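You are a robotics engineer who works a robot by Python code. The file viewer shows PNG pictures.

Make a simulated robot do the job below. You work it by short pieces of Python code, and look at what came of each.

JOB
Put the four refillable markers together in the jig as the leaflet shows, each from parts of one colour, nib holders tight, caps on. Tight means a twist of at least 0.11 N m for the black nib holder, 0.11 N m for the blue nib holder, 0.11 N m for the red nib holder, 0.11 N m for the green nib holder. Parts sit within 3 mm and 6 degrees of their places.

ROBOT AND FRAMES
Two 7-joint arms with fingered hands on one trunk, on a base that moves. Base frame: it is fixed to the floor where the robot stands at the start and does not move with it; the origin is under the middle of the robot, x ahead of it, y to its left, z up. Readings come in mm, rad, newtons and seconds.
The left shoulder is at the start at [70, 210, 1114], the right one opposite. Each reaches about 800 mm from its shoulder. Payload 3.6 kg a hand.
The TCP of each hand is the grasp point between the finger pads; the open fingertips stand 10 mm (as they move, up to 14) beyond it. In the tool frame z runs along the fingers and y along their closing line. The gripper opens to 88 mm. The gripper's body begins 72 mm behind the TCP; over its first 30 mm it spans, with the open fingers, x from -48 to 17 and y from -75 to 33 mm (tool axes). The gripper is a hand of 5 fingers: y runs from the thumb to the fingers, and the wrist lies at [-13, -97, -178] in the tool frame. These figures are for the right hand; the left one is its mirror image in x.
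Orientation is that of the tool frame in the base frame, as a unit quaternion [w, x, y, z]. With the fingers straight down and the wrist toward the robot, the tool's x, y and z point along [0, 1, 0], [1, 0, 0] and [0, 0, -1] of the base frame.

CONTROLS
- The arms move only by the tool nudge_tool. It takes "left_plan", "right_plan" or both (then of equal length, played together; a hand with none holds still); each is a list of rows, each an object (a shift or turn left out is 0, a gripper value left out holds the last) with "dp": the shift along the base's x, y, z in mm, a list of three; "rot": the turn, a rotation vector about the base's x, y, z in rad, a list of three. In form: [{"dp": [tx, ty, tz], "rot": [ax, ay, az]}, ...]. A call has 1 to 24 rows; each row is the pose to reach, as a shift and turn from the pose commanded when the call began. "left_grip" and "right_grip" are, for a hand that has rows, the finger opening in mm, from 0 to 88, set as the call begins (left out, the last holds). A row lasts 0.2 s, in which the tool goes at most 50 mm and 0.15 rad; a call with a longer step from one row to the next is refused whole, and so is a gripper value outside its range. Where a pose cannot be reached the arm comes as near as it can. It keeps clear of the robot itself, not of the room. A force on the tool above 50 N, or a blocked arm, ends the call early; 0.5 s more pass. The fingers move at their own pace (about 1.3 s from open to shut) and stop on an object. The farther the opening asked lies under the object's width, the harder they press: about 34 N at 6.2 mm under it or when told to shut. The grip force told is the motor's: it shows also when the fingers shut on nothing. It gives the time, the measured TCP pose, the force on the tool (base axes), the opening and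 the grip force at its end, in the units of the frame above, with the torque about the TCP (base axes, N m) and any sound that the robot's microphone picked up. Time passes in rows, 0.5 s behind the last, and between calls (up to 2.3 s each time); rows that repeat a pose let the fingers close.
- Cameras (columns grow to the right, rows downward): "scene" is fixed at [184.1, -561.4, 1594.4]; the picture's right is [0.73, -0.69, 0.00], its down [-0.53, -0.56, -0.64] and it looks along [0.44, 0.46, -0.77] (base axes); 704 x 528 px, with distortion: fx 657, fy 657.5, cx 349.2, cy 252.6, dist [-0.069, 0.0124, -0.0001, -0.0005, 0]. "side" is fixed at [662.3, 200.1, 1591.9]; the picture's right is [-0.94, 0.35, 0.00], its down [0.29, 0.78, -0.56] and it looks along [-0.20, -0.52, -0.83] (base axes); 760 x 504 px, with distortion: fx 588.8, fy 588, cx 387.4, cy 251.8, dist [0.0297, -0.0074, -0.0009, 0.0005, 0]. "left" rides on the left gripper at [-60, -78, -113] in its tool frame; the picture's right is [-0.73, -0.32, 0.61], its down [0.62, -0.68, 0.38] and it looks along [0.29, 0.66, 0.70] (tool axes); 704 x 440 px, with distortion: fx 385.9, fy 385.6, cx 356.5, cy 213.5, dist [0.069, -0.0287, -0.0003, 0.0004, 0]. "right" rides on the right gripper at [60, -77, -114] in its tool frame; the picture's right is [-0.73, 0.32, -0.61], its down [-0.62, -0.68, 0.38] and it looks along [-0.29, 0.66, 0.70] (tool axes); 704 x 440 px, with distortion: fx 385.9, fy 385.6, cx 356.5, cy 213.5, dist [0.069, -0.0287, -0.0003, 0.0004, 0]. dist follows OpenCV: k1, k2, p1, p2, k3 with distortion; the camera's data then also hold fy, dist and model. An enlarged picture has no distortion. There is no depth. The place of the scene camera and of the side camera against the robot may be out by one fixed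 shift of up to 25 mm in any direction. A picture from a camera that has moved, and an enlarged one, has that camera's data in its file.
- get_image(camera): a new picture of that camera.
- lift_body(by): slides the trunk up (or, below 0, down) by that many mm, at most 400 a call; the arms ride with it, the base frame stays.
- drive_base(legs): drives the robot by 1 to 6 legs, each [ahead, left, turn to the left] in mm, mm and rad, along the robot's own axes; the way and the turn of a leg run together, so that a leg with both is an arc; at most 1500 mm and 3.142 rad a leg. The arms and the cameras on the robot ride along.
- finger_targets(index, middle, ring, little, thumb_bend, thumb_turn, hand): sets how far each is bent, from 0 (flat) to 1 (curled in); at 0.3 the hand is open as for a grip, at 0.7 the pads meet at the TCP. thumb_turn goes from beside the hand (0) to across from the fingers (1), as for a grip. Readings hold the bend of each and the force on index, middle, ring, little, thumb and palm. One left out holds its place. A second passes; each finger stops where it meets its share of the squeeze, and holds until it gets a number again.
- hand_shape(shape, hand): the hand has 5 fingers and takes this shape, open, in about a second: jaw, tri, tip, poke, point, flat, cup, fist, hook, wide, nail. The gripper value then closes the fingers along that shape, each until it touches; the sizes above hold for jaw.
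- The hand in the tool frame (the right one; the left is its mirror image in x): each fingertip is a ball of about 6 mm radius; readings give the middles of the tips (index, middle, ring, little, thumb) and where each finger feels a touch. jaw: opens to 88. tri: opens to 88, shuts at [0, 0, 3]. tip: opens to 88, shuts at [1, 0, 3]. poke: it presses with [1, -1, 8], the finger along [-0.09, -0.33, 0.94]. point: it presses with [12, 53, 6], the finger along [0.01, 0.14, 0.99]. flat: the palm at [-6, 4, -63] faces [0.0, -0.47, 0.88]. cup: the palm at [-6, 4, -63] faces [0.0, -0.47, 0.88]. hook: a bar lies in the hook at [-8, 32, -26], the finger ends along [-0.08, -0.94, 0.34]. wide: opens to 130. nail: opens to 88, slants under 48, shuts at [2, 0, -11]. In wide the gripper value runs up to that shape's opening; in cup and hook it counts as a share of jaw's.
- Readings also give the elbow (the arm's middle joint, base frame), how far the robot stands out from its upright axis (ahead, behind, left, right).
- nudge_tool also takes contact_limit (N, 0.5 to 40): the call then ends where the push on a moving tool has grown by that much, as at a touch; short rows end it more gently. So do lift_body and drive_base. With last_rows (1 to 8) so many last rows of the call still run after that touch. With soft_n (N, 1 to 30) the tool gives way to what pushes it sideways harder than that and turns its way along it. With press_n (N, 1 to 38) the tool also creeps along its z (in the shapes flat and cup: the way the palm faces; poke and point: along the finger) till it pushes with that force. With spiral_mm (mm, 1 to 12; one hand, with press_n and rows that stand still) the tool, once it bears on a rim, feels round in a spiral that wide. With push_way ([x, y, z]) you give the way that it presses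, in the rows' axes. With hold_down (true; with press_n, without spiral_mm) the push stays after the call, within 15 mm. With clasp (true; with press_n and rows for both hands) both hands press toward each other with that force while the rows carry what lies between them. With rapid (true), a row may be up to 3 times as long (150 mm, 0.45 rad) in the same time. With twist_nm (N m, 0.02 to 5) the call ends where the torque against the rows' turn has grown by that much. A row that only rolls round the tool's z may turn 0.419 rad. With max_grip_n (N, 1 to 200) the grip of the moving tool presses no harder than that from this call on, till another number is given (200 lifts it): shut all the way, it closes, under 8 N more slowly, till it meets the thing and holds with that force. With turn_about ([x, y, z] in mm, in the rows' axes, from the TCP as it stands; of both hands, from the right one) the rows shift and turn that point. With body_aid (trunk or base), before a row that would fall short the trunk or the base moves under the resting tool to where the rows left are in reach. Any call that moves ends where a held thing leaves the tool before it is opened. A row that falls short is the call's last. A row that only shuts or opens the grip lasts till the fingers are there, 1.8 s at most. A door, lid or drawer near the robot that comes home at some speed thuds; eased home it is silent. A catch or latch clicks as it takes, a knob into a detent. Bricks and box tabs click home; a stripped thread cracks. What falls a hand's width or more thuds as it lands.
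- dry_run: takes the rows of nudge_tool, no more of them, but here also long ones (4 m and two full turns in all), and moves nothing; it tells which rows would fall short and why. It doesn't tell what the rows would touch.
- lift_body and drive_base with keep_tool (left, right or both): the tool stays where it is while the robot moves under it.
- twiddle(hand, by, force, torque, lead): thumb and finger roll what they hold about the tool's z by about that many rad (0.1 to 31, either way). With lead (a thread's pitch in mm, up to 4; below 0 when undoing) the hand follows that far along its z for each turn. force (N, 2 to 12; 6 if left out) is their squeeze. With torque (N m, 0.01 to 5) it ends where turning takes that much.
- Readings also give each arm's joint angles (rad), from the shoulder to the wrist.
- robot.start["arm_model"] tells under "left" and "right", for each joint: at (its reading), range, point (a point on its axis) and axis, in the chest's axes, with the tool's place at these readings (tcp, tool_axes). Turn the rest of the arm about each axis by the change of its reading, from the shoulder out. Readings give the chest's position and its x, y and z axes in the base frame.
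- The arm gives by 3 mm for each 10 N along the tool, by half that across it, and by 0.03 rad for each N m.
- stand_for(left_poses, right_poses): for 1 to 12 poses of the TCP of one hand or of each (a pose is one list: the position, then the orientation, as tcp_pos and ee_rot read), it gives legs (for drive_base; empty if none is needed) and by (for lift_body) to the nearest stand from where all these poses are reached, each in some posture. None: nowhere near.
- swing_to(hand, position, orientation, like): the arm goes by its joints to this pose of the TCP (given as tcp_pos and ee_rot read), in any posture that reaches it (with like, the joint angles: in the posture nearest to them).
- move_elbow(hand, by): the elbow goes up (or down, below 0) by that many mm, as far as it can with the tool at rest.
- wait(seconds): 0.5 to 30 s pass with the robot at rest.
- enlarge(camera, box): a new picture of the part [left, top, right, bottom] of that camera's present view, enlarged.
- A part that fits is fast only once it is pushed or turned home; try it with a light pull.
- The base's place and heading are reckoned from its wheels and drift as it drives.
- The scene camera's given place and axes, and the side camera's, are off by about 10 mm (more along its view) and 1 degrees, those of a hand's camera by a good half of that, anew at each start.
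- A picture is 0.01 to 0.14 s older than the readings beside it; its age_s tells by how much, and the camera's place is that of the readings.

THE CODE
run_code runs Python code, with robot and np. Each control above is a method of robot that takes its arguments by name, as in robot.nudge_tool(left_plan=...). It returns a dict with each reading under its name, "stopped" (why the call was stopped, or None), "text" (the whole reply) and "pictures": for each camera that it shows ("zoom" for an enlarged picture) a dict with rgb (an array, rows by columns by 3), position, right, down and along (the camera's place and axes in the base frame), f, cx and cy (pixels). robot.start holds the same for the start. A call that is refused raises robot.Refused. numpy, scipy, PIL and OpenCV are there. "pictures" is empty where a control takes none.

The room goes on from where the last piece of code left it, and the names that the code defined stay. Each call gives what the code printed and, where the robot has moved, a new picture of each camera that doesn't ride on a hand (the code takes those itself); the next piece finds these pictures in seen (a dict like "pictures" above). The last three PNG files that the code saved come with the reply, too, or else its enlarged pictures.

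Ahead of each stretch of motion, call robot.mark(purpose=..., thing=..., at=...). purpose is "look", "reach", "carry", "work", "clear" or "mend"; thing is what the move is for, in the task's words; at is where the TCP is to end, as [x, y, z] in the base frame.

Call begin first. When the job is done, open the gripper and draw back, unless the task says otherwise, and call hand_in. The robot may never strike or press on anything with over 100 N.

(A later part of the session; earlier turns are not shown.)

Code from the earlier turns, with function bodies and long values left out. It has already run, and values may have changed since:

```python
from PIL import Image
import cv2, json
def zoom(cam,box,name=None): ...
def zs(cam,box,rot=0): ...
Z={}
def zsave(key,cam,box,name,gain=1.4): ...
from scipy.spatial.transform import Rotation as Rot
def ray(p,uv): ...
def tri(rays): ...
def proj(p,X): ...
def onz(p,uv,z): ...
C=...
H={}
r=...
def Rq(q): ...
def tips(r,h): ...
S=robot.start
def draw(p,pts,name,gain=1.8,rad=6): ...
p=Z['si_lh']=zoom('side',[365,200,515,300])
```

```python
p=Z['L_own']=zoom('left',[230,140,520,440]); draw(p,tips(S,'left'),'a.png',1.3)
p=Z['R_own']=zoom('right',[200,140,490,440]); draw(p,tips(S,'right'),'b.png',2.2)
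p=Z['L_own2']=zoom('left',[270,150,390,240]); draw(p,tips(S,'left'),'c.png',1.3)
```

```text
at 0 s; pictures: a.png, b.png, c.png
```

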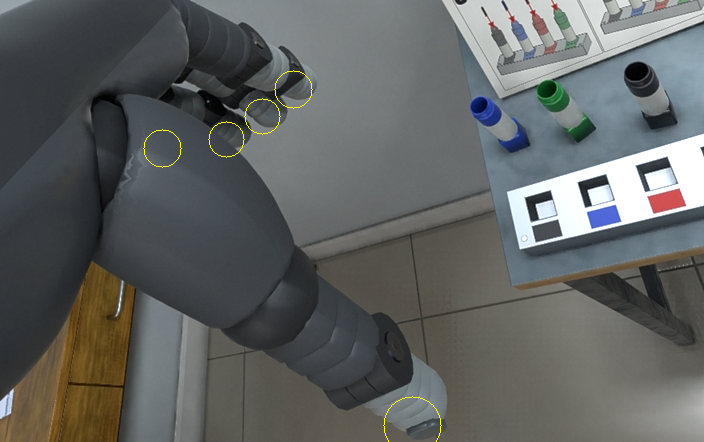

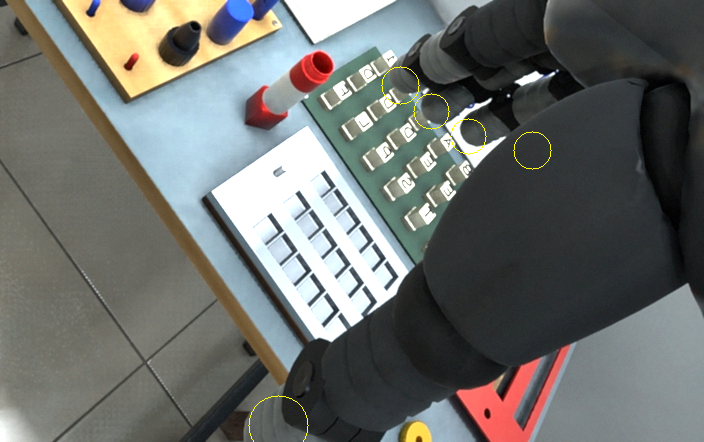

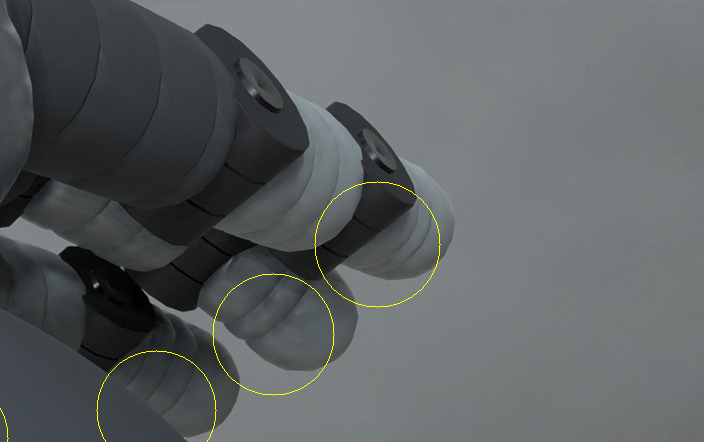

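```python
from scipy.optimize import least_squares
CAMOF={}
def camname(key):
    if key in CAMOF: return CAMOF[key]
    return {'sc':'scene','si':'side','L':'left','R':'right'}[key.split('_')[0]]
CAL={c:np.zeros(6) for c in('scene','side','left','right')}
def corr(p,c,cal=None):
    k=(CAL if cal is None else cal)[c]
    R=np.array([p['right'],p['down'],p['along']],float).T
    U,_,Vt=np.linalg.svd(R);R=U@Vt
    R2=R@Rot.from_rotvec(k[3:]/1000).as_matrix()
    q=dict(p); q['position']=np.array(p['position'])+R@k[:3]; q['right'],q['down'],q['along']=R2.T
    return q
def ZC(key): return corr(Z[key],camname(key))
add={
'jscrewK':[('L_jig',(146.5,374))],'jscrewG':[('L_jig',(604,260.5))],
'jKn':[('L_jig',(138,394))],'jKf':[('L_jig',(115,287))],'jGf':[('L_jig',(572,153.5))],'jGn':[('L_jig',(632,276))],
'barB':[('L_jig',(64,126))],'barG':[('L_jig',(190,96))],'barK':[('L_jig',(356,63))],
'barR':[('R_tray',(569,348))],
'tscrew':[('R_tray2',(79,162))],'holG':[('R_tray2',(254,79))],'holR':[('R_tray2',(400,231))],'holB':[('R_tray2',(498,372))],'holK':[('R_tray',(403,301))],
'capR':[('R_tray2',(459,103))],'capG':[('R_tray2',(536,206))],'capK':[('R_tray2',(626,337))],'capB':[('R_tray',(462,278))],
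'carK':[('R_tray',(461,75))],'carG':[('R_tray',(507,142))],'carB':[('R_tray',(551,208))],'carR':[('R_tray',(417,9))],
'tcorner':[('R_tray2',(48,150))],'tcorner2':[('R_tray',(518,300))],
'nibK':[('R_tray2',(148,165))],'nibG':[('R_tray2',(250,311))],'nibB':[('R_tray',(275,268))],
}
for k,v in add.items(): C[k]+=v
C['nibR']=[('R_tray',(326,340)),('si_tray2',(576.5,74))]
C['tcorner2']=[('R_tray',(518,300)),('sc_tray',(523,326))]
C['tcorner3']=[('R_tray',(317,398)),('si_tray2',(610,57))]
tl,tr=tips(S,'left'),tips(S,'right')
KN=[('sc_lh',(157,460),tl[4],1.5),('sc_lh',(546,284),tl[0],1.5),('si_rh',(563,279),tr[4],1.5),('si_rh',(181,395),tr[0],1.5),('si_lh',(657,130),tl[4],1.5),('si_lh',(198,419),tl[3],2),
('L_own2',(396,221),tl[0],1.2),('L_own2',(300,314),tl[1],1.2),('L_own2',(182,382),tl[2],1.2),('L_own',(417,412),tl[4],1.5),
('R_own',(400,82),tr[0],1.5),('R_own',(432,107),tr[1],1.5),('R_own',(475,130),tr[2],1.5)]
P={}
LEVEL=[['jKn','jKf','jGf','jGn'],['jscrewK','jscrewG'],['barB','barG','barK','barR'],['holG','holR','holB','holK'],['capR','capG','capK','capB'],['carK','carG','carR','carB'],['tcorner','tcorner2','tcorner3']]
PIC_SIG={}
def mmres(p,uv,X):
    z=(X-p['position'])@p['along']; return (proj(p,X)-np.array(uv))*z/p['f']
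def ba(verbose=True):
    names=[k for k in C if len(C[k])>=2]; cams=list(CAL)
    x0=np.concatenate([CAL[c] for c in cams]+[P[k] if k in P else tri([ray(ZC(a),uv) for a,uv in C[k]])[0] for k in names]+[np.zeros(3)])
    keys=set(a for k in names for a,_ in C[k])|set(k[0] for k in KN)
    def f(x):
        cal={c:x[6*i:6*i+6] for i,c in enumerate(cams)}
        X={k:x[24+3*i:27+3*i] for i,k in enumerate(names)}; sh=x[-3:]
        pc={a:corr(Z[a],camname(a),cal) for a in keys}
        r=[]
        for k in names:
            for a,uv in C[k]: r+=list(mmres(pc[a],uv,X[k])/0.4)
        for a,uv,Xk,s in KN: r+=list(mmres(pc[a],uv,Xk)/s)
        for g in LEVEL:
            zs=np.array([X[k][2] for k in g if k in X]); r+=list((zs-zs.mean())/0.3)
        for c,a in (('scene','sc_jig'),('side','si_jig')):
            r+=list((corr(Z[a],c,cal)['position']-Z[a]['position']-sh)/8)+list(cal[c][3:]/12)
        for c in('left','right'): r+=list(cal[c][:3]/3.5)+list(cal[c][3:]/7)
        r+=list(sh/14)
        return np.array(r)
    s=least_squares(f,x0,loss='soft_l1',f_scale=2.)
    x=s.x
    for i,c in enumerate(cams): CAL[c]=x[6*i:6*i+6]
    for i,k in enumerate(names): P[k]=x[24+3*i:27+3*i]
    cov=np.linalg.inv(s.jac.T@s.jac); sd=np.sqrt(np.diag(cov))
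    if verbose:
        print('cost',s.cost,'n',len(s.fun),'shift',x[-3:])
        for c in cams: print(c,CAL[c])
        for i,k in enumerate(names): print(k,P[k],'sd',sd[24+3*i:27+3*i],[round(float(np.linalg.norm(mmres(ZC(a),uv,P[k]))),1) for a,uv in C[k]])
        print([ (a,mmres(ZC(a),uv,Xk).round(1).tolist()) for a,uv,Xk,s in KN])
ba()
```

```text
cost 35.290675310496084 n 252 shift [-5.84  0.99 14.49]
scene [ -6.38 -12.25 -20.12   1.71   0.29  -8.33]
side [ 6.28 -7.65 -7.97 -0.89  5.23  5.92]
left [-1.81  1.9  -7.39  0.55 -0.03  2.67]
right [  1.56   0.87   6.79  -1.15 -12.52  -5.35]
jscrewK [630.13 -13.78 810.36] sd [1.81 1.42 2.21] [0.3, 0.5, 0.2]
jscrewG [ 565.62 -188.1   810.42] sd [1.51 1.03 2.19] [0.5, 0.6, 0.1]
jKn [624.18  -5.03 809.88] sd [1.79 1.44 2.21] [0.3, 0.4, 0.3]
jKf [675.64 -24.77 809.87] sd [1.94 1.45 2.22] [0.1, 0.1, 0.2]
jGf [ 606.61 -209.92  809.91] sd [1.6  1.08 2.2 ] [0.4, 0.3, 0.1]
jGn [ 555.66 -190.76  809.99] sd [1.47 1.01 2.19] [0.2, 0.5, 0.2]
barB [727.99 -58.39 873.43] sd [1.9  1.33 1.94] [0.5, 0.1, 0.5]
barG [ 698.79 -111.55  873.24] sd [1.75 1.17 1.93] [0.2, 0.3, 0.2]
barK [ 663.07 -169.7   873.43] sd [1.58 1.04 1.92] [0.1, 0.2, 0.2]
barR [ 537.14 -457.31  873.49] sd [1.31 1.34 1.92] [0.7, 0.3, 0.4]
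tscrew [ 538.51 -229.06  793.03] sd [1.47 1.02 2.27] [0.3, 0.1, 0.2]
holG [ 564.01 -249.52  831.12] sd [1.4  0.99 2.05] [0.1, 0.0, 0.0]
holR [ 557.12 -297.12  831.14] sd [1.38 1.02 2.05] [0.2, 0.1, 0.2]
holB [ 542.02 -337.26  831.06] sd [1.35 1.06 2.06] [0.1, 0.1, 0.0]
holK [ 526.51 -381.1   831.1 ] sd [1.33 1.14 2.06] [0.1, 0.2, 0.0]
capR [ 607.36 -279.79  829.75] sd [1.52 1.07 2.13] [0.4, 0.3, 0.1]
capG [ 597.13 -312.21  829.8 ] sd [1.49 1.09 2.13] [0.1, 0.1, 0.1]
capK [ 582.03 -352.46  829.83] sd [1.46 1.14 2.13] [0.4, 0.2, 0.1]
capB [ 565.91 -395.93  829.78] sd [1.43 1.23 2.14] [0.3, 0.3, 0.0]
carK [ 637.81 -326.68  875.01] sd [1.49 1.12 1.95] [0.3, 0.1, 0.3]
carG [ 622.88 -367.32  874.99] sd [1.46 1.17 1.95] [0.2, 0.1, 0.1]
carR [ 652.63 -286.53  875.11] sd [1.54 1.1  1.96] [0.7, 0.1, 0.5]
carB [ 607.4  -407.3   874.88] sd [1.44 1.25 1.95] [0.1, 0.2, 0.2]
nibK [ 539.18 -244.61  809.23] sd [1.42 0.99 2.16] [0.1, 0.0, 0.1]
nibG [ 524.12 -284.88  809.5 ] sd [1.38 1.   2.17] [0.1, 0.1, 0.1]
nibB [ 509.1  -325.29  809.23] sd [1.35 1.04 2.19] [0.2, 0.2, 0.2]
tcorner [ 535.9  -222.67  792.11] sd [1.48 1.02 2.27] [0.1, 0.5, 0.3]
tcorner2 [ 615.94 -431.43  792.13] sd [1.91 1.49 2.3 ] [0.7, 0.5]
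nibR [ 494.17 -365.69  808.98] sd [1.34 1.11 2.22] [0.1, 0.1]
tcorner3 [ 476.03 -380.48  791.8 ] sd [1.4  1.19 2.29] [0.8, 0.9]
[('sc_lh', [-0.5, -1.0]), ('sc_lh', [-0.7, -0.1]), ('si_rh', [0.6, -0.3]), ('si_rh', [-1.2, 0.4]), ('si_lh', [0.1, -0.2]), ('si_lh', [0.6, 0.1]), ('L_own2', [0.3, 0.7]), ('L_own2', [-0.1, 0.2]), ('L_own2', [0.4, 0.8]), ('L_own', [-0.3, -3.1]), ('R_own', [0.9, -0.5]), ('R_own', [1.1, 0.3]), ('R_own', [-0.3, 1.2])]
at 0 s; pictures: none, as the robot has not moved
```

```python
def rawproj(cam,X):
    # pixel in the camera's plain (distorted) view
    p=robot.get_image(camera=cam)['pictures'][cam] if cam in('left','right') else robot.start['pictures'][cam]
    q=corr(p,cam); v=np.array(X)-q['position']; x=v@q['right']/(v@q['along']); y=v@q['down']/(v@q['along'])
    k={'scene':(-0.069,0.0124),'side':(0.0297,-0.0074)}.get(cam,(0.069,-0.0287)); r2=x*x+y*y; s=1+k[0]*r2+k[1]*r2*r2
    return np.array([p['cx']+p['f']*x*s,p['cy']+p['f']*y*s]),v@q['along'],p
PRE={'scene':'sc','side':'si','left':'L','right':'R'}
def look(cam,X,key,half=None,mm=None):
    uv,z,p=rawproj(cam,X); Hh,W=p['rgb'].shape[:2]
    hw=W/12 if mm is None else max(W/12,mm/2*p['f']/z)
    hh=hw*Hh/W
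    cx=min(max(uv[0],hw),W-hw); cy=min(max(uv[1],hh),Hh-hh)
    k=PRE[cam]+'_'+key
    Z[k]=zoom(cam,[int(round(cx-hw)),int(round(cy-hh)),int(round(cx+hw)),int(round(cy+hh))]); return k
def show(k,name,gain=1.4,lines=None,crop=None,scale=1,gamma=1.0):
    p=ZC(k); im=(255*np.clip(p['rgb']/255*gain,0,1)**gamma).astype(np.uint8)
    x0=y0=0
    if crop is not None:
        x0,y0,x1,y1=[int(v) for v in crop]; x0=max(x0,0);y0=max(y0,0); im=im[y0:y1,x0:x1]
    im=cv2.resize(im,None,fx=scale,fy=scale,interpolation=cv2.INTER_CUBIC).copy()
    for L in (lines or []):
        pts=np.array([((proj(p,X)-[x0,y0])+0.5)*scale-0.5 for X in L])
        cv2.polylines(im,[(pts*16).round().astype(np.int32)],False,(255,255,0),1,cv2.LINE_AA,4)
    if name: Image.fromarray(im).save(name)
    return im
k=look('scene',[700,-112,820],'bar3'); show(k,'a.png',1.6,scale=1.5,gamma=0.8)
k=look('side',[700,-112,820],'bar3'); show(k,'b.png',1.8,scale=1.5,gamma=0.8)
k=look('left',[700,-112,810],'bar3',mm=200); show(k,'c.png',1.4,scale=1.5,gamma=0.8)
```

```text
at 0 s; pictures: a.png, b.png, c.png
```

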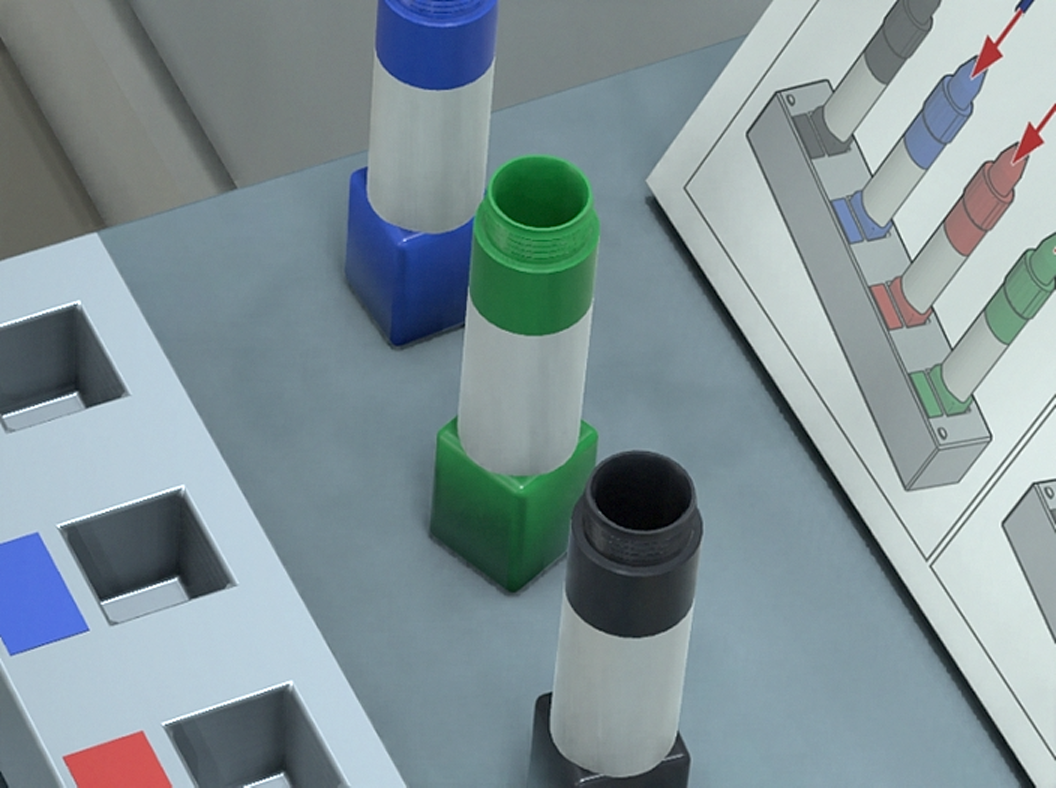

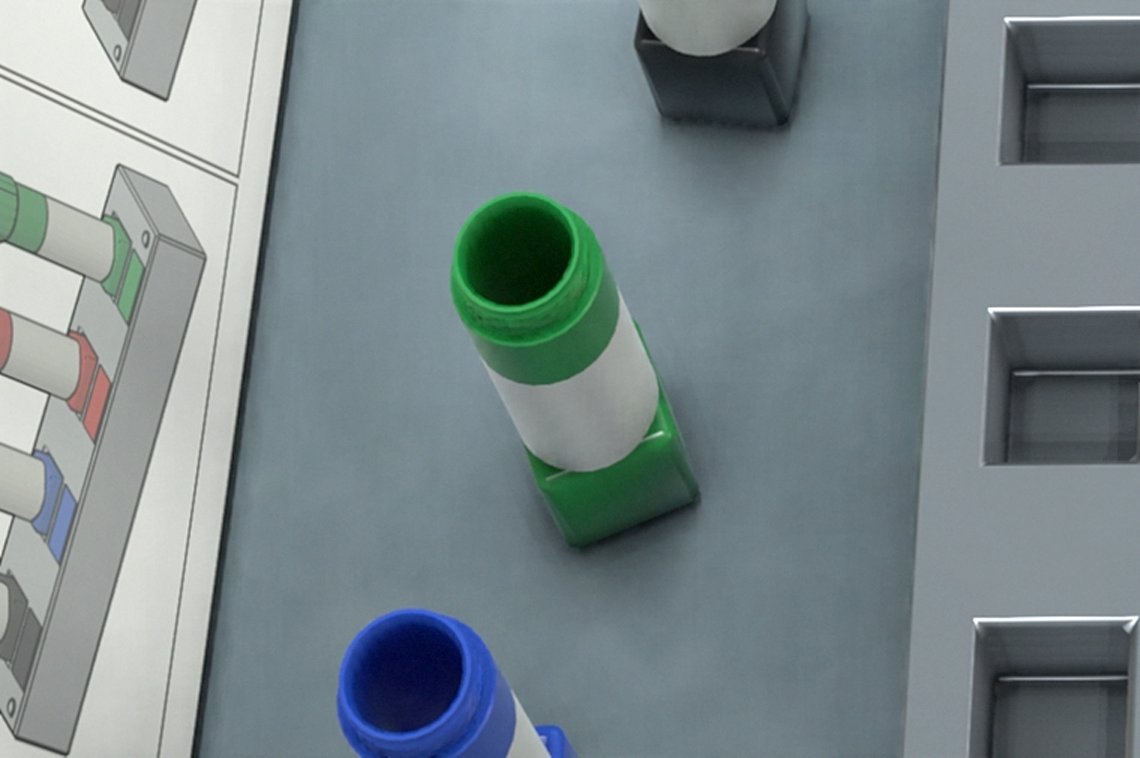

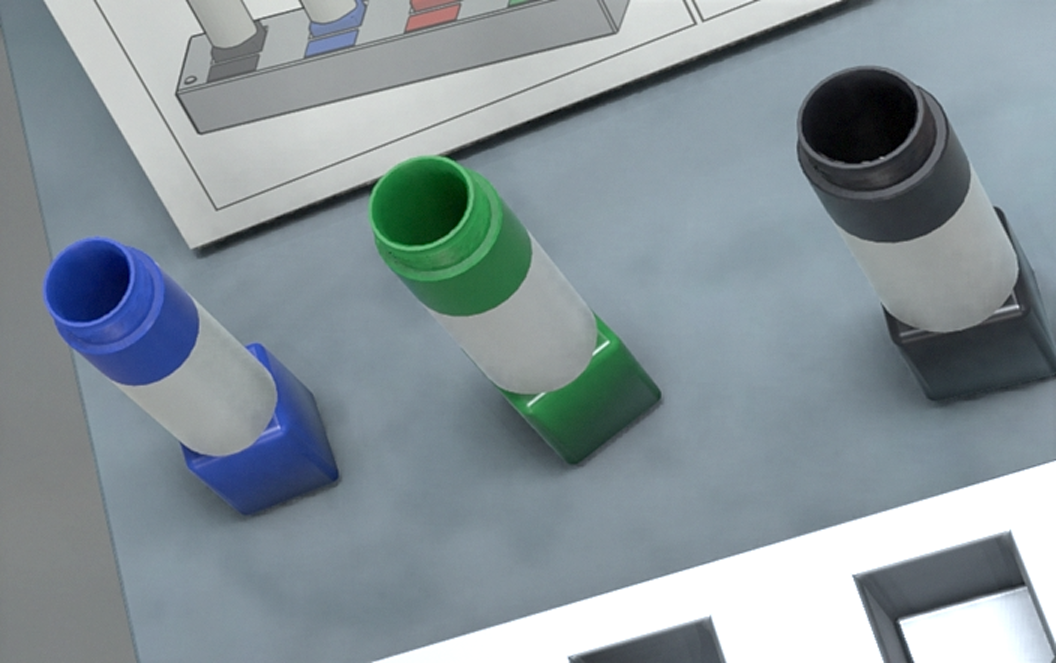

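```python
def px(k,uv,z,s=1.5): return onz(ZC(k),((uv[0]+.5)/s-.5,(uv[1]+.5)/s-.5),z)
def edge(k,a,b,z,s=1.5):
    A,B=px(k,a,z,s),px(k,b,z,s); d=B-A; ang=np.degrees(np.arctan2(d[1],d[0])); print(k,A,B,'len %.1f ang %.1f mod90 %.1f'%(np.linalg.norm(d),ang,(ang+65)%90-65))
print('green');edge('L_bar3',(574,464),(662,398),780);edge('si_bar3',(575,547),(699,498),780);edge('sc_bar3',(430,535),(511,592),780)
print('blue');edge('L_bar3',(247,515),(340,479),780);edge('sc_bar3',(345,272),(394,346),780);edge('sc_bar3',(398,346),(464,324),780)
print('black');edge('L_bar3',(932,401),(1055,376),780);edge('si_bar3',(662,117),(785,125),780)
print('pockets')
edge('sc_bar3',(58,526),(183,487),810);edge('sc_bar3',(183,487),(235,584),810);edge('sc_bar3',(235,584),(110,624),810)
edge('si_bar3',(988,308),(982,465),810)
k=look('scene',[632,-60,800],'jigA'); show(k,'a.png',1.2,scale=1.5)
k=look('scene',[600,-150,800],'jigB'); show(k,'b.png',1.2,scale=1.5)
k=look('side',[615,-105,805],'jigA',mm=300); show(k,'c.png',1.5,scale=1.5)
```

```text
green
L_bar3 [ 688.55 -101.57  780.  ] [ 689.06 -121.76  780.  ] len 20.2 ang -88.5 mod90 1.5
si_bar3 [ 708.25 -101.15  780.  ] [ 688.04 -101.72  780.  ] len 20.2 ang -178.4 mod90 1.6
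sc_bar3 [ 688.2  -101.15  780.  ] [ 689.54 -120.75  780.  ] len 19.6 ang -86.1 mod90 3.9
blue
L_bar3 [721.25 -45.58 780.  ] [715.35 -64.88 780.  ] len 20.2 ang -107.0 mod90 -17.0
sc_bar3 [722.24 -44.09 780.  ] [715.88 -63.82 780.  ] len 20.7 ang -107.9 mod90 -17.9
sc_bar3 [716.44 -64.33 780.  ] [729.54 -68.93 780.  ] len 13.9 ang -19.3 mod90 -19.3
black
L_bar3 [ 658.36 -155.99  780.  ] [ 649.37 -173.48  780.  ] len 19.7 ang -117.2 mod90 -27.2
si_bar3 [ 676.55 -165.07  780.  ] [ 658.12 -156.53  780.  ] len 20.3 ang 155.1 mod90 -24.9
pockets
sc_bar3 [622.83 -71.07 810.  ] [645.33 -79.65 810.  ] len 24.1 ang -20.9 mod90 -20.9
sc_bar3 [645.33 -79.65 810.  ] [ 636.76 -102.05  810.  ] len 24.0 ang -110.9 mod90 -20.9
sc_bar3 [ 636.76 -102.05  810.  ] [614.46 -93.62 810.  ] len 23.8 ang 159.3 mod90 -20.7
si_bar3 [ 637.07 -103.52  810.  ] [645.32 -80.24 810.  ] len 24.7 ang 70.5 mod90 -19.5
at 0 s; pictures: a.png, b.png, c.png
```

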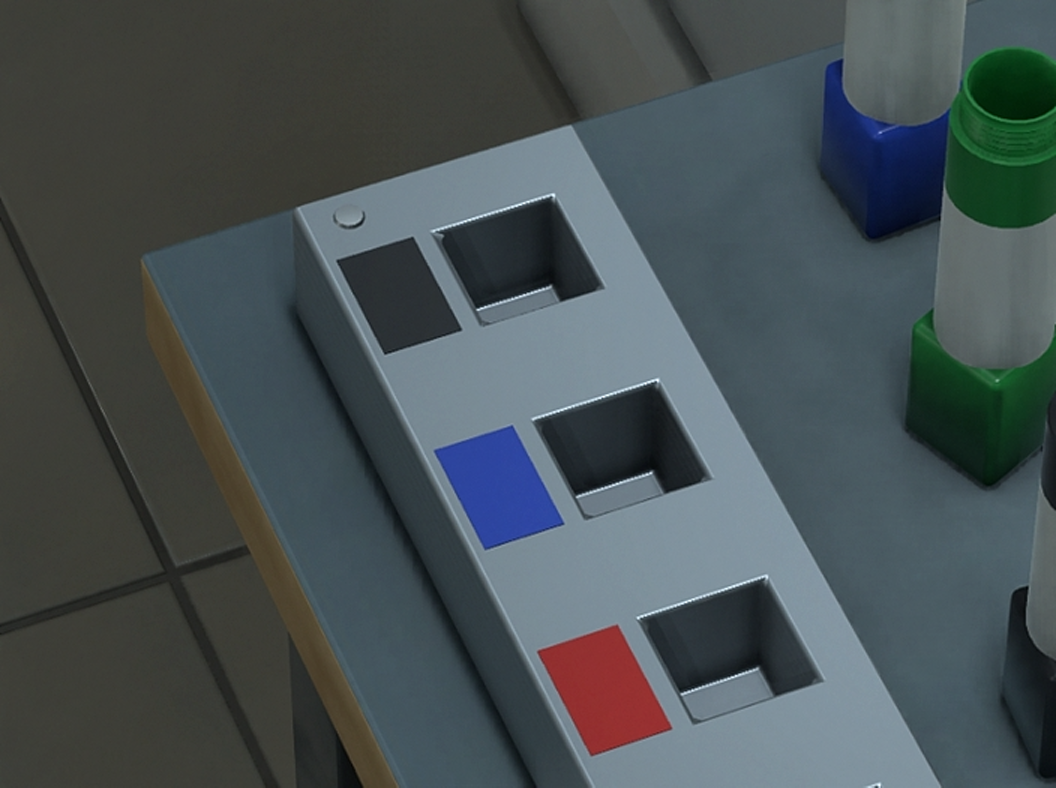

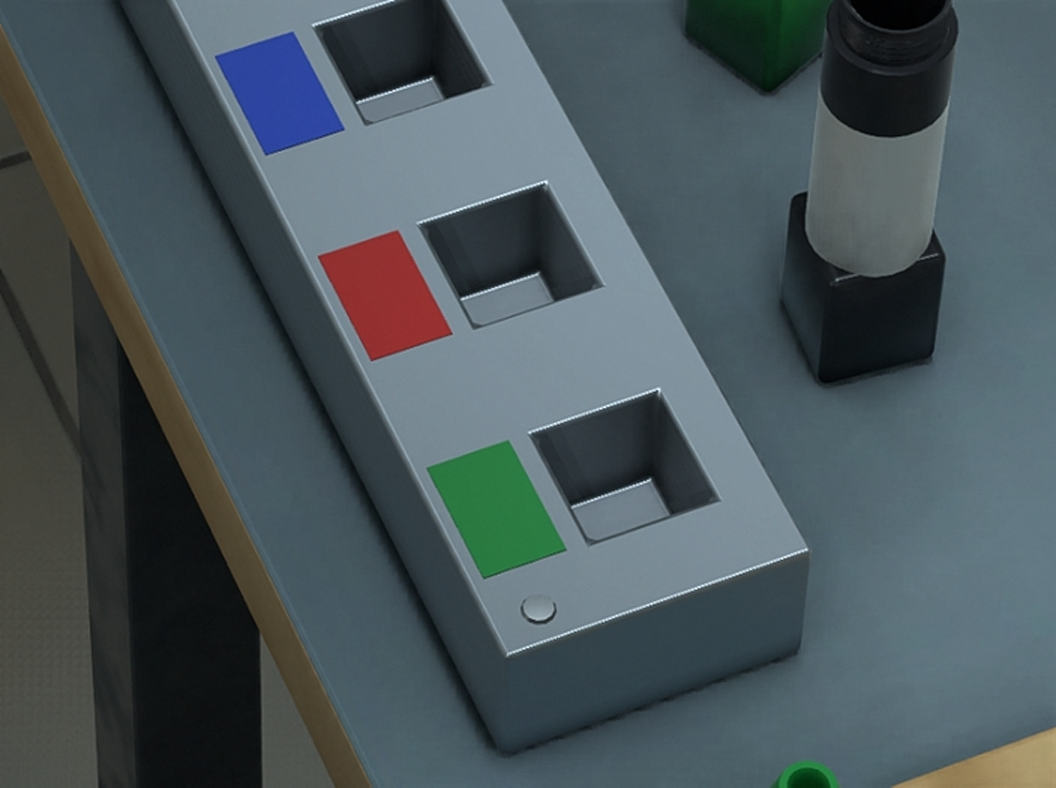

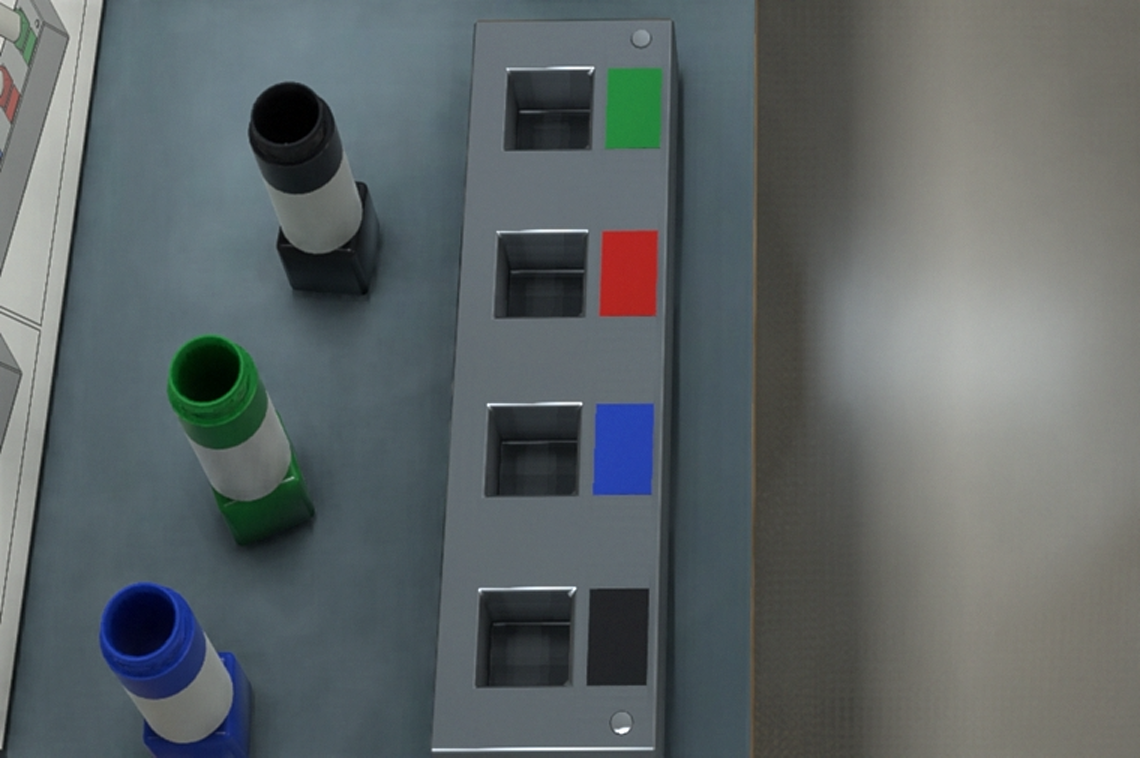

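```python
def u15(uv,s=1.5): return ((uv[0]+.5)/s-.5,(uv[1]+.5)/s-.5)
def addobs(name,key,uv,s=1.5): C.setdefault(name,[]).append((key,u15(uv,s)))
sc={'pK':('sc_jigA',[(431,232),(556,193),(606,288),(481,326)]),'pB':('sc_jigA',[(532,419),(659,379),(712,479),(585,520)]),
'pR':('sc_jigB',[(417,223),(547,181),(605,286),(475,329)]),'pG':('sc_jigB',[(528,433),(660,388),(720,502),(588,547)]),
'lR':('sc_jigB',[(318,256),(399,231),(452,334),(372,360)]),'lG':('sc_jigB',[(427,467),(508,440),(566,549),(485,578)]),
'lB':('sc_jigA',[(434,450),(513,426),(564,525),(486,549)]),'lK':('sc_jigA',[(337,260),(413,237),(462,330),(386,353)])}
si={'pG':[(506,67),(594,67),(592,150),(504,151)],'pR':[(497,230),(588,230),(586,317),(494,318)],'pB':[(487,403),(582,403),(579,496),(484,496)],'pK':[(478,588),(577,588),(573,686),(475,687)],
'lG':[(608,69),(662,69),(660,148),(606,148)],'lR':[(602,231),(658,231),(656,316),(600,316)],'lB':[(596,404),(654,404),(652,494),(593,494)],'lK':[(590,589),(649,589),(646,685),(587,685)]}
Lj={'pK':[(148,297),(198,284),(209,331),(157,344)],'pB':[(245,269),(300,254),(315,303),(258,318)],'pR':[(353,237),(414,220),(434,273),(370,288)],'pG':[(472,203),(541,185),(565,239),(495,257)]}
for n,(k,l) in sc.items():
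    for c,uv in zip(('nl','fl','fr','nr'),l): addobs(n+c,k,uv)
for n,l in si.items():
    for c,uv in zip(('fr','nr','nl','fl'),l): addobs(n+c,'si_jigA',uv)
for n,l in Lj.items():
    for c,uv in zip(('fl','fr','nr','nl'),l): addobs(n+c,'L_jig',uv,1)
LEVEL+= [[ 'p'+a+c for a in 'KBRG' for c in('nl','fl','fr','nr')],[ 'l'+a+c for a in 'KBRG' for c in('nl','fl','fr','nr')]]
ba(False)
def pocket(a): return np.mean([P['p'+a+c] for c in('nl','fl','fr','nr')],0)
for a in 'KBRG': print(a,pocket(a),P['bar'+a])
d=pocket('K')-pocket('G'); print(np.linalg.norm(d)/3,np.degrees(np.arctan2(d[1],d[0]))-90)
print(CAL)
# pocket floor corner: far-left inner corner
fl=P['pGfl']; dn=np.array([np.cos(np.radians(-20.3)),np.sin(np.radians(-20.3)),0]); dv=np.array([-dn[1],dn[0],0])
print('floor',tri([ray(ZC('sc_jigB'),u15((650,479))),(fl-dn-dv,np.array([0,0,1.]))]))
print('table',tri([ray(ZC('sc_jigB'),u15((800,652))),(P['jGf'],np.array([0,0,1.]))]))
k=look('scene',P['barR']-[0,0,50],'barR'); show(k,'a.png',1.6,scale=1.5,gamma=0.8)
k=look('side',P['barR']-[0,0,50],'barR'); show(k,'b.png',1.8,scale=1.5,gamma=0.8)
k=look('right',P['barR']-[0,0,50],'barR'); show(k,'c.png',1.6,scale=1.5,gamma=0.8)
```

```text
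K [646.27 -42.04 810.31] [ 663.44 -169.61  873.22]
B [629.83 -86.94 810.32] [728.49 -58.2  873.22]
R [ 613.23 -131.99  810.37] [ 537.27 -457.27  873.25]
G [ 596.33 -176.91  810.33] [ 699.23 -111.41  873.03]
47.940271564015404 -20.31624726533215
{'scene': array([ -6.66, -12.3 , -20.21,   1.81,   0.71,  -7.85]), 'side': array([ 5.95, -8.16, -8.89, -1.75,  5.56,  5.69]), 'left': array([-1.46,  2.16, -7.77,  1.63, -1.5 ,  2.62]), 'right': array([  1.54,   0.76,   6.81,  -1.49, -12.79,  -5.07])}
floor (array([ 610.82, -169.96,  785.23]), [0.08951003874300122, 0.08951003874297261])
table (array([ 607.03, -209.89,  779.75]), [0.13487983757726432, 0.13487983757707936])
at 0 s; pictures: a.png, b.png, c.png
```

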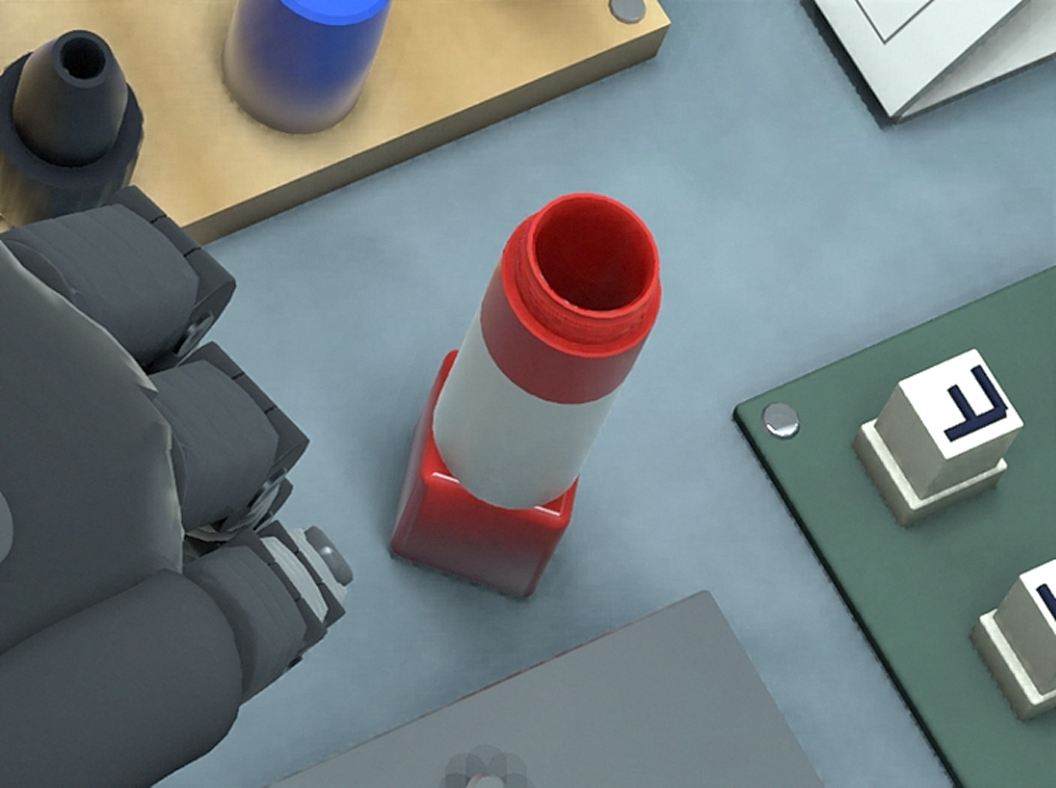

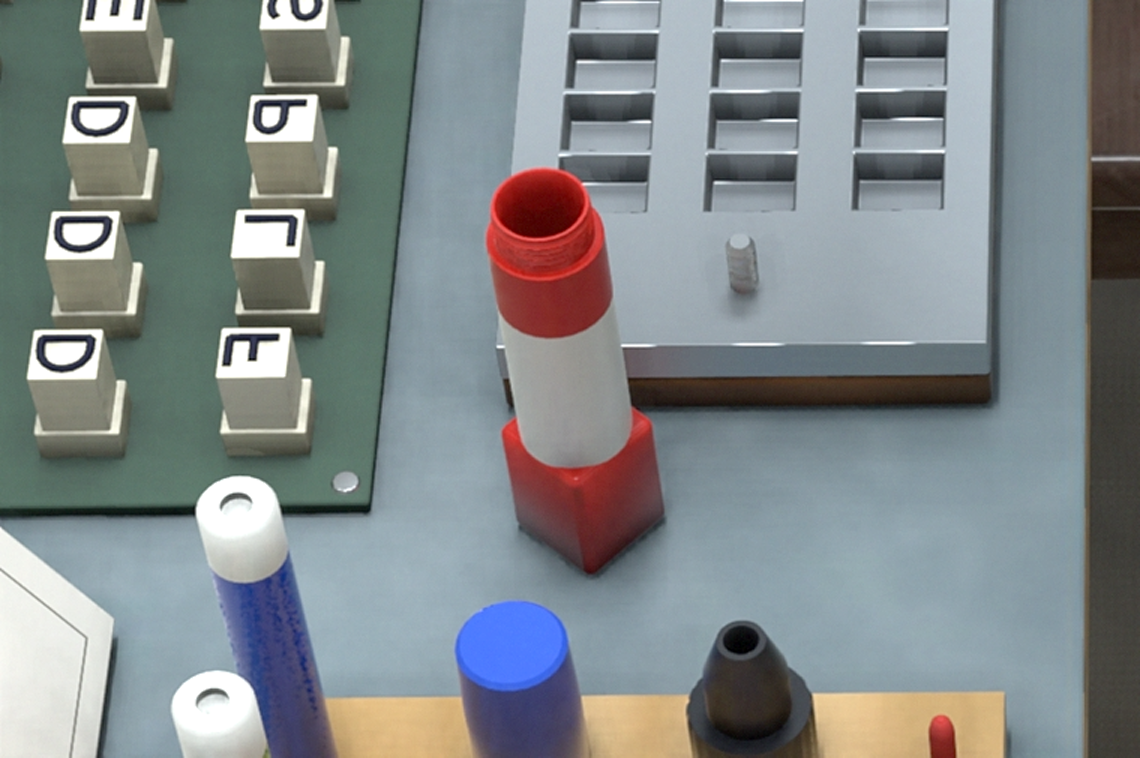

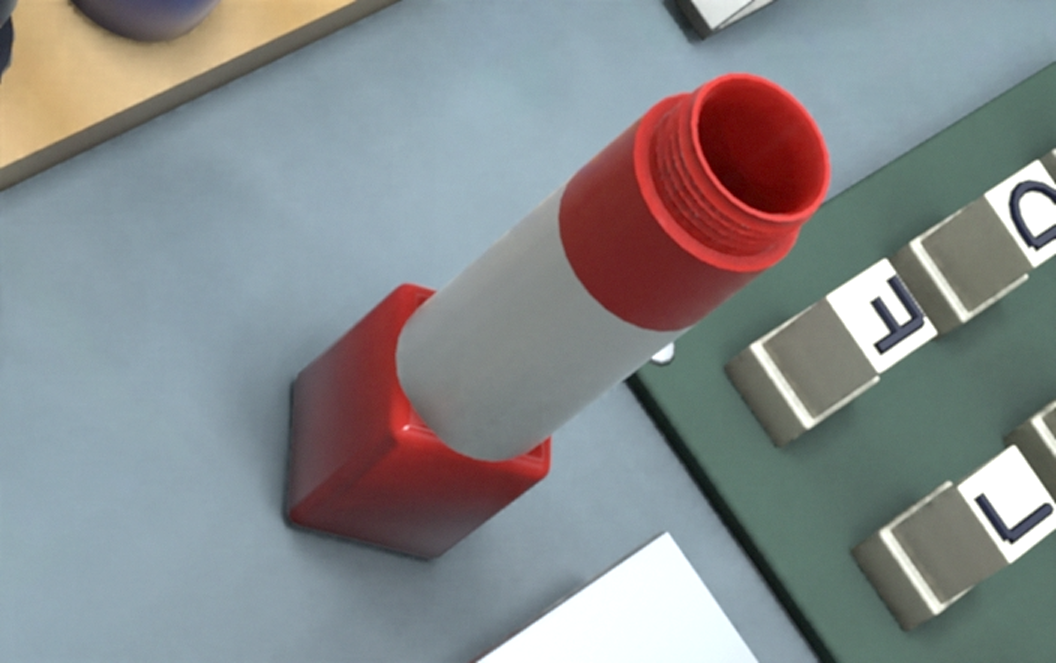

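```python
edge('sc_barR',(390,553),(531,597),780);edge('si_barR',(518,524),(590,573),780);edge('si_barR',(592,573),(665,517),780);edge('R_barR',(288,524),(433,558),780);edge('R_barR',(287,520),(292,380),780)
def circ(c,r,R=np.eye(3),n=48):
    t=np.linspace(0,2*np.pi,n+1); return np.array(c)+np.c_[r*np.cos(t),r*np.sin(t),0*t]@R.T
def Rz(d): return Rot.from_euler('z',d,degrees=True).as_matrix()
def sq(c,a,R): return np.array(c)+np.array([[1,1,0],[1,-1,0],[-1,-1,0],[-1,1,0],[1,1,0]])*a/2@R.T
def barrel(b,R):
    b=np.array(b,float);z=R[:,2]
    return [sq(b,21,R),sq(b+z*28,21,R),circ(b+z*28,10.2,R),circ(b+z*85,10.3,R),circ(b+z*93.3,8.5,R),circ(b+z*93.3,7.4,R)]
b=P['barR']-[0,0,93.3]
show('R_barR','a.png',1.6,barrel(b,Rz(-63.5)),scale=1.5,gamma=.8)
show('sc_barR','b.png',1.6,barrel(b,Rz(-63.5)),scale=1.5,gamma=.8)
show('si_barR','c.png',1.6,barrel(b,Rz(-63.5)),scale=1.5,gamma=.8)
R0=np.array([[0,1,0],[1,0,0],[0,0,-1.]])
def Rdown(yaw): return Rz(yaw)@R0
def quat(R):
    q=Rot.from_matrix(R).as_quat(); return [float(q[3]),float(q[0]),float(q[1]),float(q[2])]
def dry(h,poses):
    p0=np.array(S[h+'_tcp_pos']);Ra=Rq(S[h+'_ee_rot'])
    rows=[{'dp':(np.array(p)-p0).tolist(),'rot':Rot.from_matrix(R@Ra.T).as_rotvec().tolist()} for p,R in poses]
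    r=robot.dry_run(**{h+'_plan':rows}); print(r['text'])
dry('right',[([537,-457,930],Rdown(-35)),([537,-457,846],Rdown(-35)),([537,-457,960],Rdown(-35)),([613,-132,920],Rdown(9)),([613,-132,850],Rdown(9)),([728,-58,846],Rdown(0)),([646,-42,900],Rdown(0)),([494,-366,800],Rdown(0)),([494,-366,800],Rdown(-20))])
# room
ps=corr(robot.start['pictures']['scene'],'scene')
print('desk leg',onz(ps,(122,247),0),onz(ps,(322,192),0),'wall',onz(ps,(330,195),0))
pl=[('sc',(510,75),'si',(20,394)),('sc',(407,222),'si',(230,460)),('sc',(541,429),'si',(263,212)),('sc',(703,283),'si',(121,100))]
pi=corr(robot.start['pictures']['side'],'side')
for _,a,_,b_ in pl:
    x,e=tri([ray(ps,a),ray(pi,b_)]); print('leaflet',x,Rz(20.3)@x,e)
```

```text
sc_barR [ 523.1  -453.49  780.  ] [ 533.3  -472.03  780.  ] len 21.2 ang -61.2 mod90 -61.2
si_barR [ 550.77 -462.29  780.  ] [ 541.07 -445.41  780.  ] len 19.5 ang 119.9 mod90 -60.1
si_barR [ 540.7  -445.27  780.  ] [ 522.99 -453.58  780.  ] len 19.6 ang -154.9 mod90 -64.9
R_barR [ 523.83 -453.78  780.  ] [ 533.38 -471.62  780.  ] len 20.2 ang -61.8 mod90 -61.8
R_barR [ 524.2  -453.39  780.  ] [ 541.35 -443.88  780.  ] len 19.6 ang 29.0 mod90 -61.0
right hand would fall short: row 4, 5, 6, 7, 8 (row 4: joint 1, 2 at its end (1 is at the shoulder); short by 10.0 mm and 0.017 rad; another posture of the arm reaches the last pose; with body_aid the robot looks for a place from which the rows are in reach)
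right fingertips at the last pose, as now bent (base frame): [[541.0, -377.0, 800.0], [537.0, -390.0, 799.0], [532.0, -403.0, 802.0], [526.0, -415.0, 818.0], [446.0, -348.0, 801.0]]
desk leg [586.98 935.15   0.  ] [1225.68  684.04    0.  ] wall [1236.23  654.27    0.  ]
leaflet [ 919.31 -122.36 1040.85] [ 904.66  204.18 1040.85] [1.2735789833540874, 1.2735789833541071]
leaflet [778.48 -71.59 782.08] [754.96 202.94 782.08] [0.8338697263647502, 0.8338697263649484]
leaflet [ 630.83 -460.07  792.99] [ 751.26 -212.63  792.99] [1.8831902630963209, 1.8831902630960453]
leaflet [ 769.99 -510.55 1043.74] [ 899.29 -211.71 1043.74] [5.782339595427979, 5.782339595427823]
at 0 s; pictures: scene, side, a.png, b.png, c.png
```

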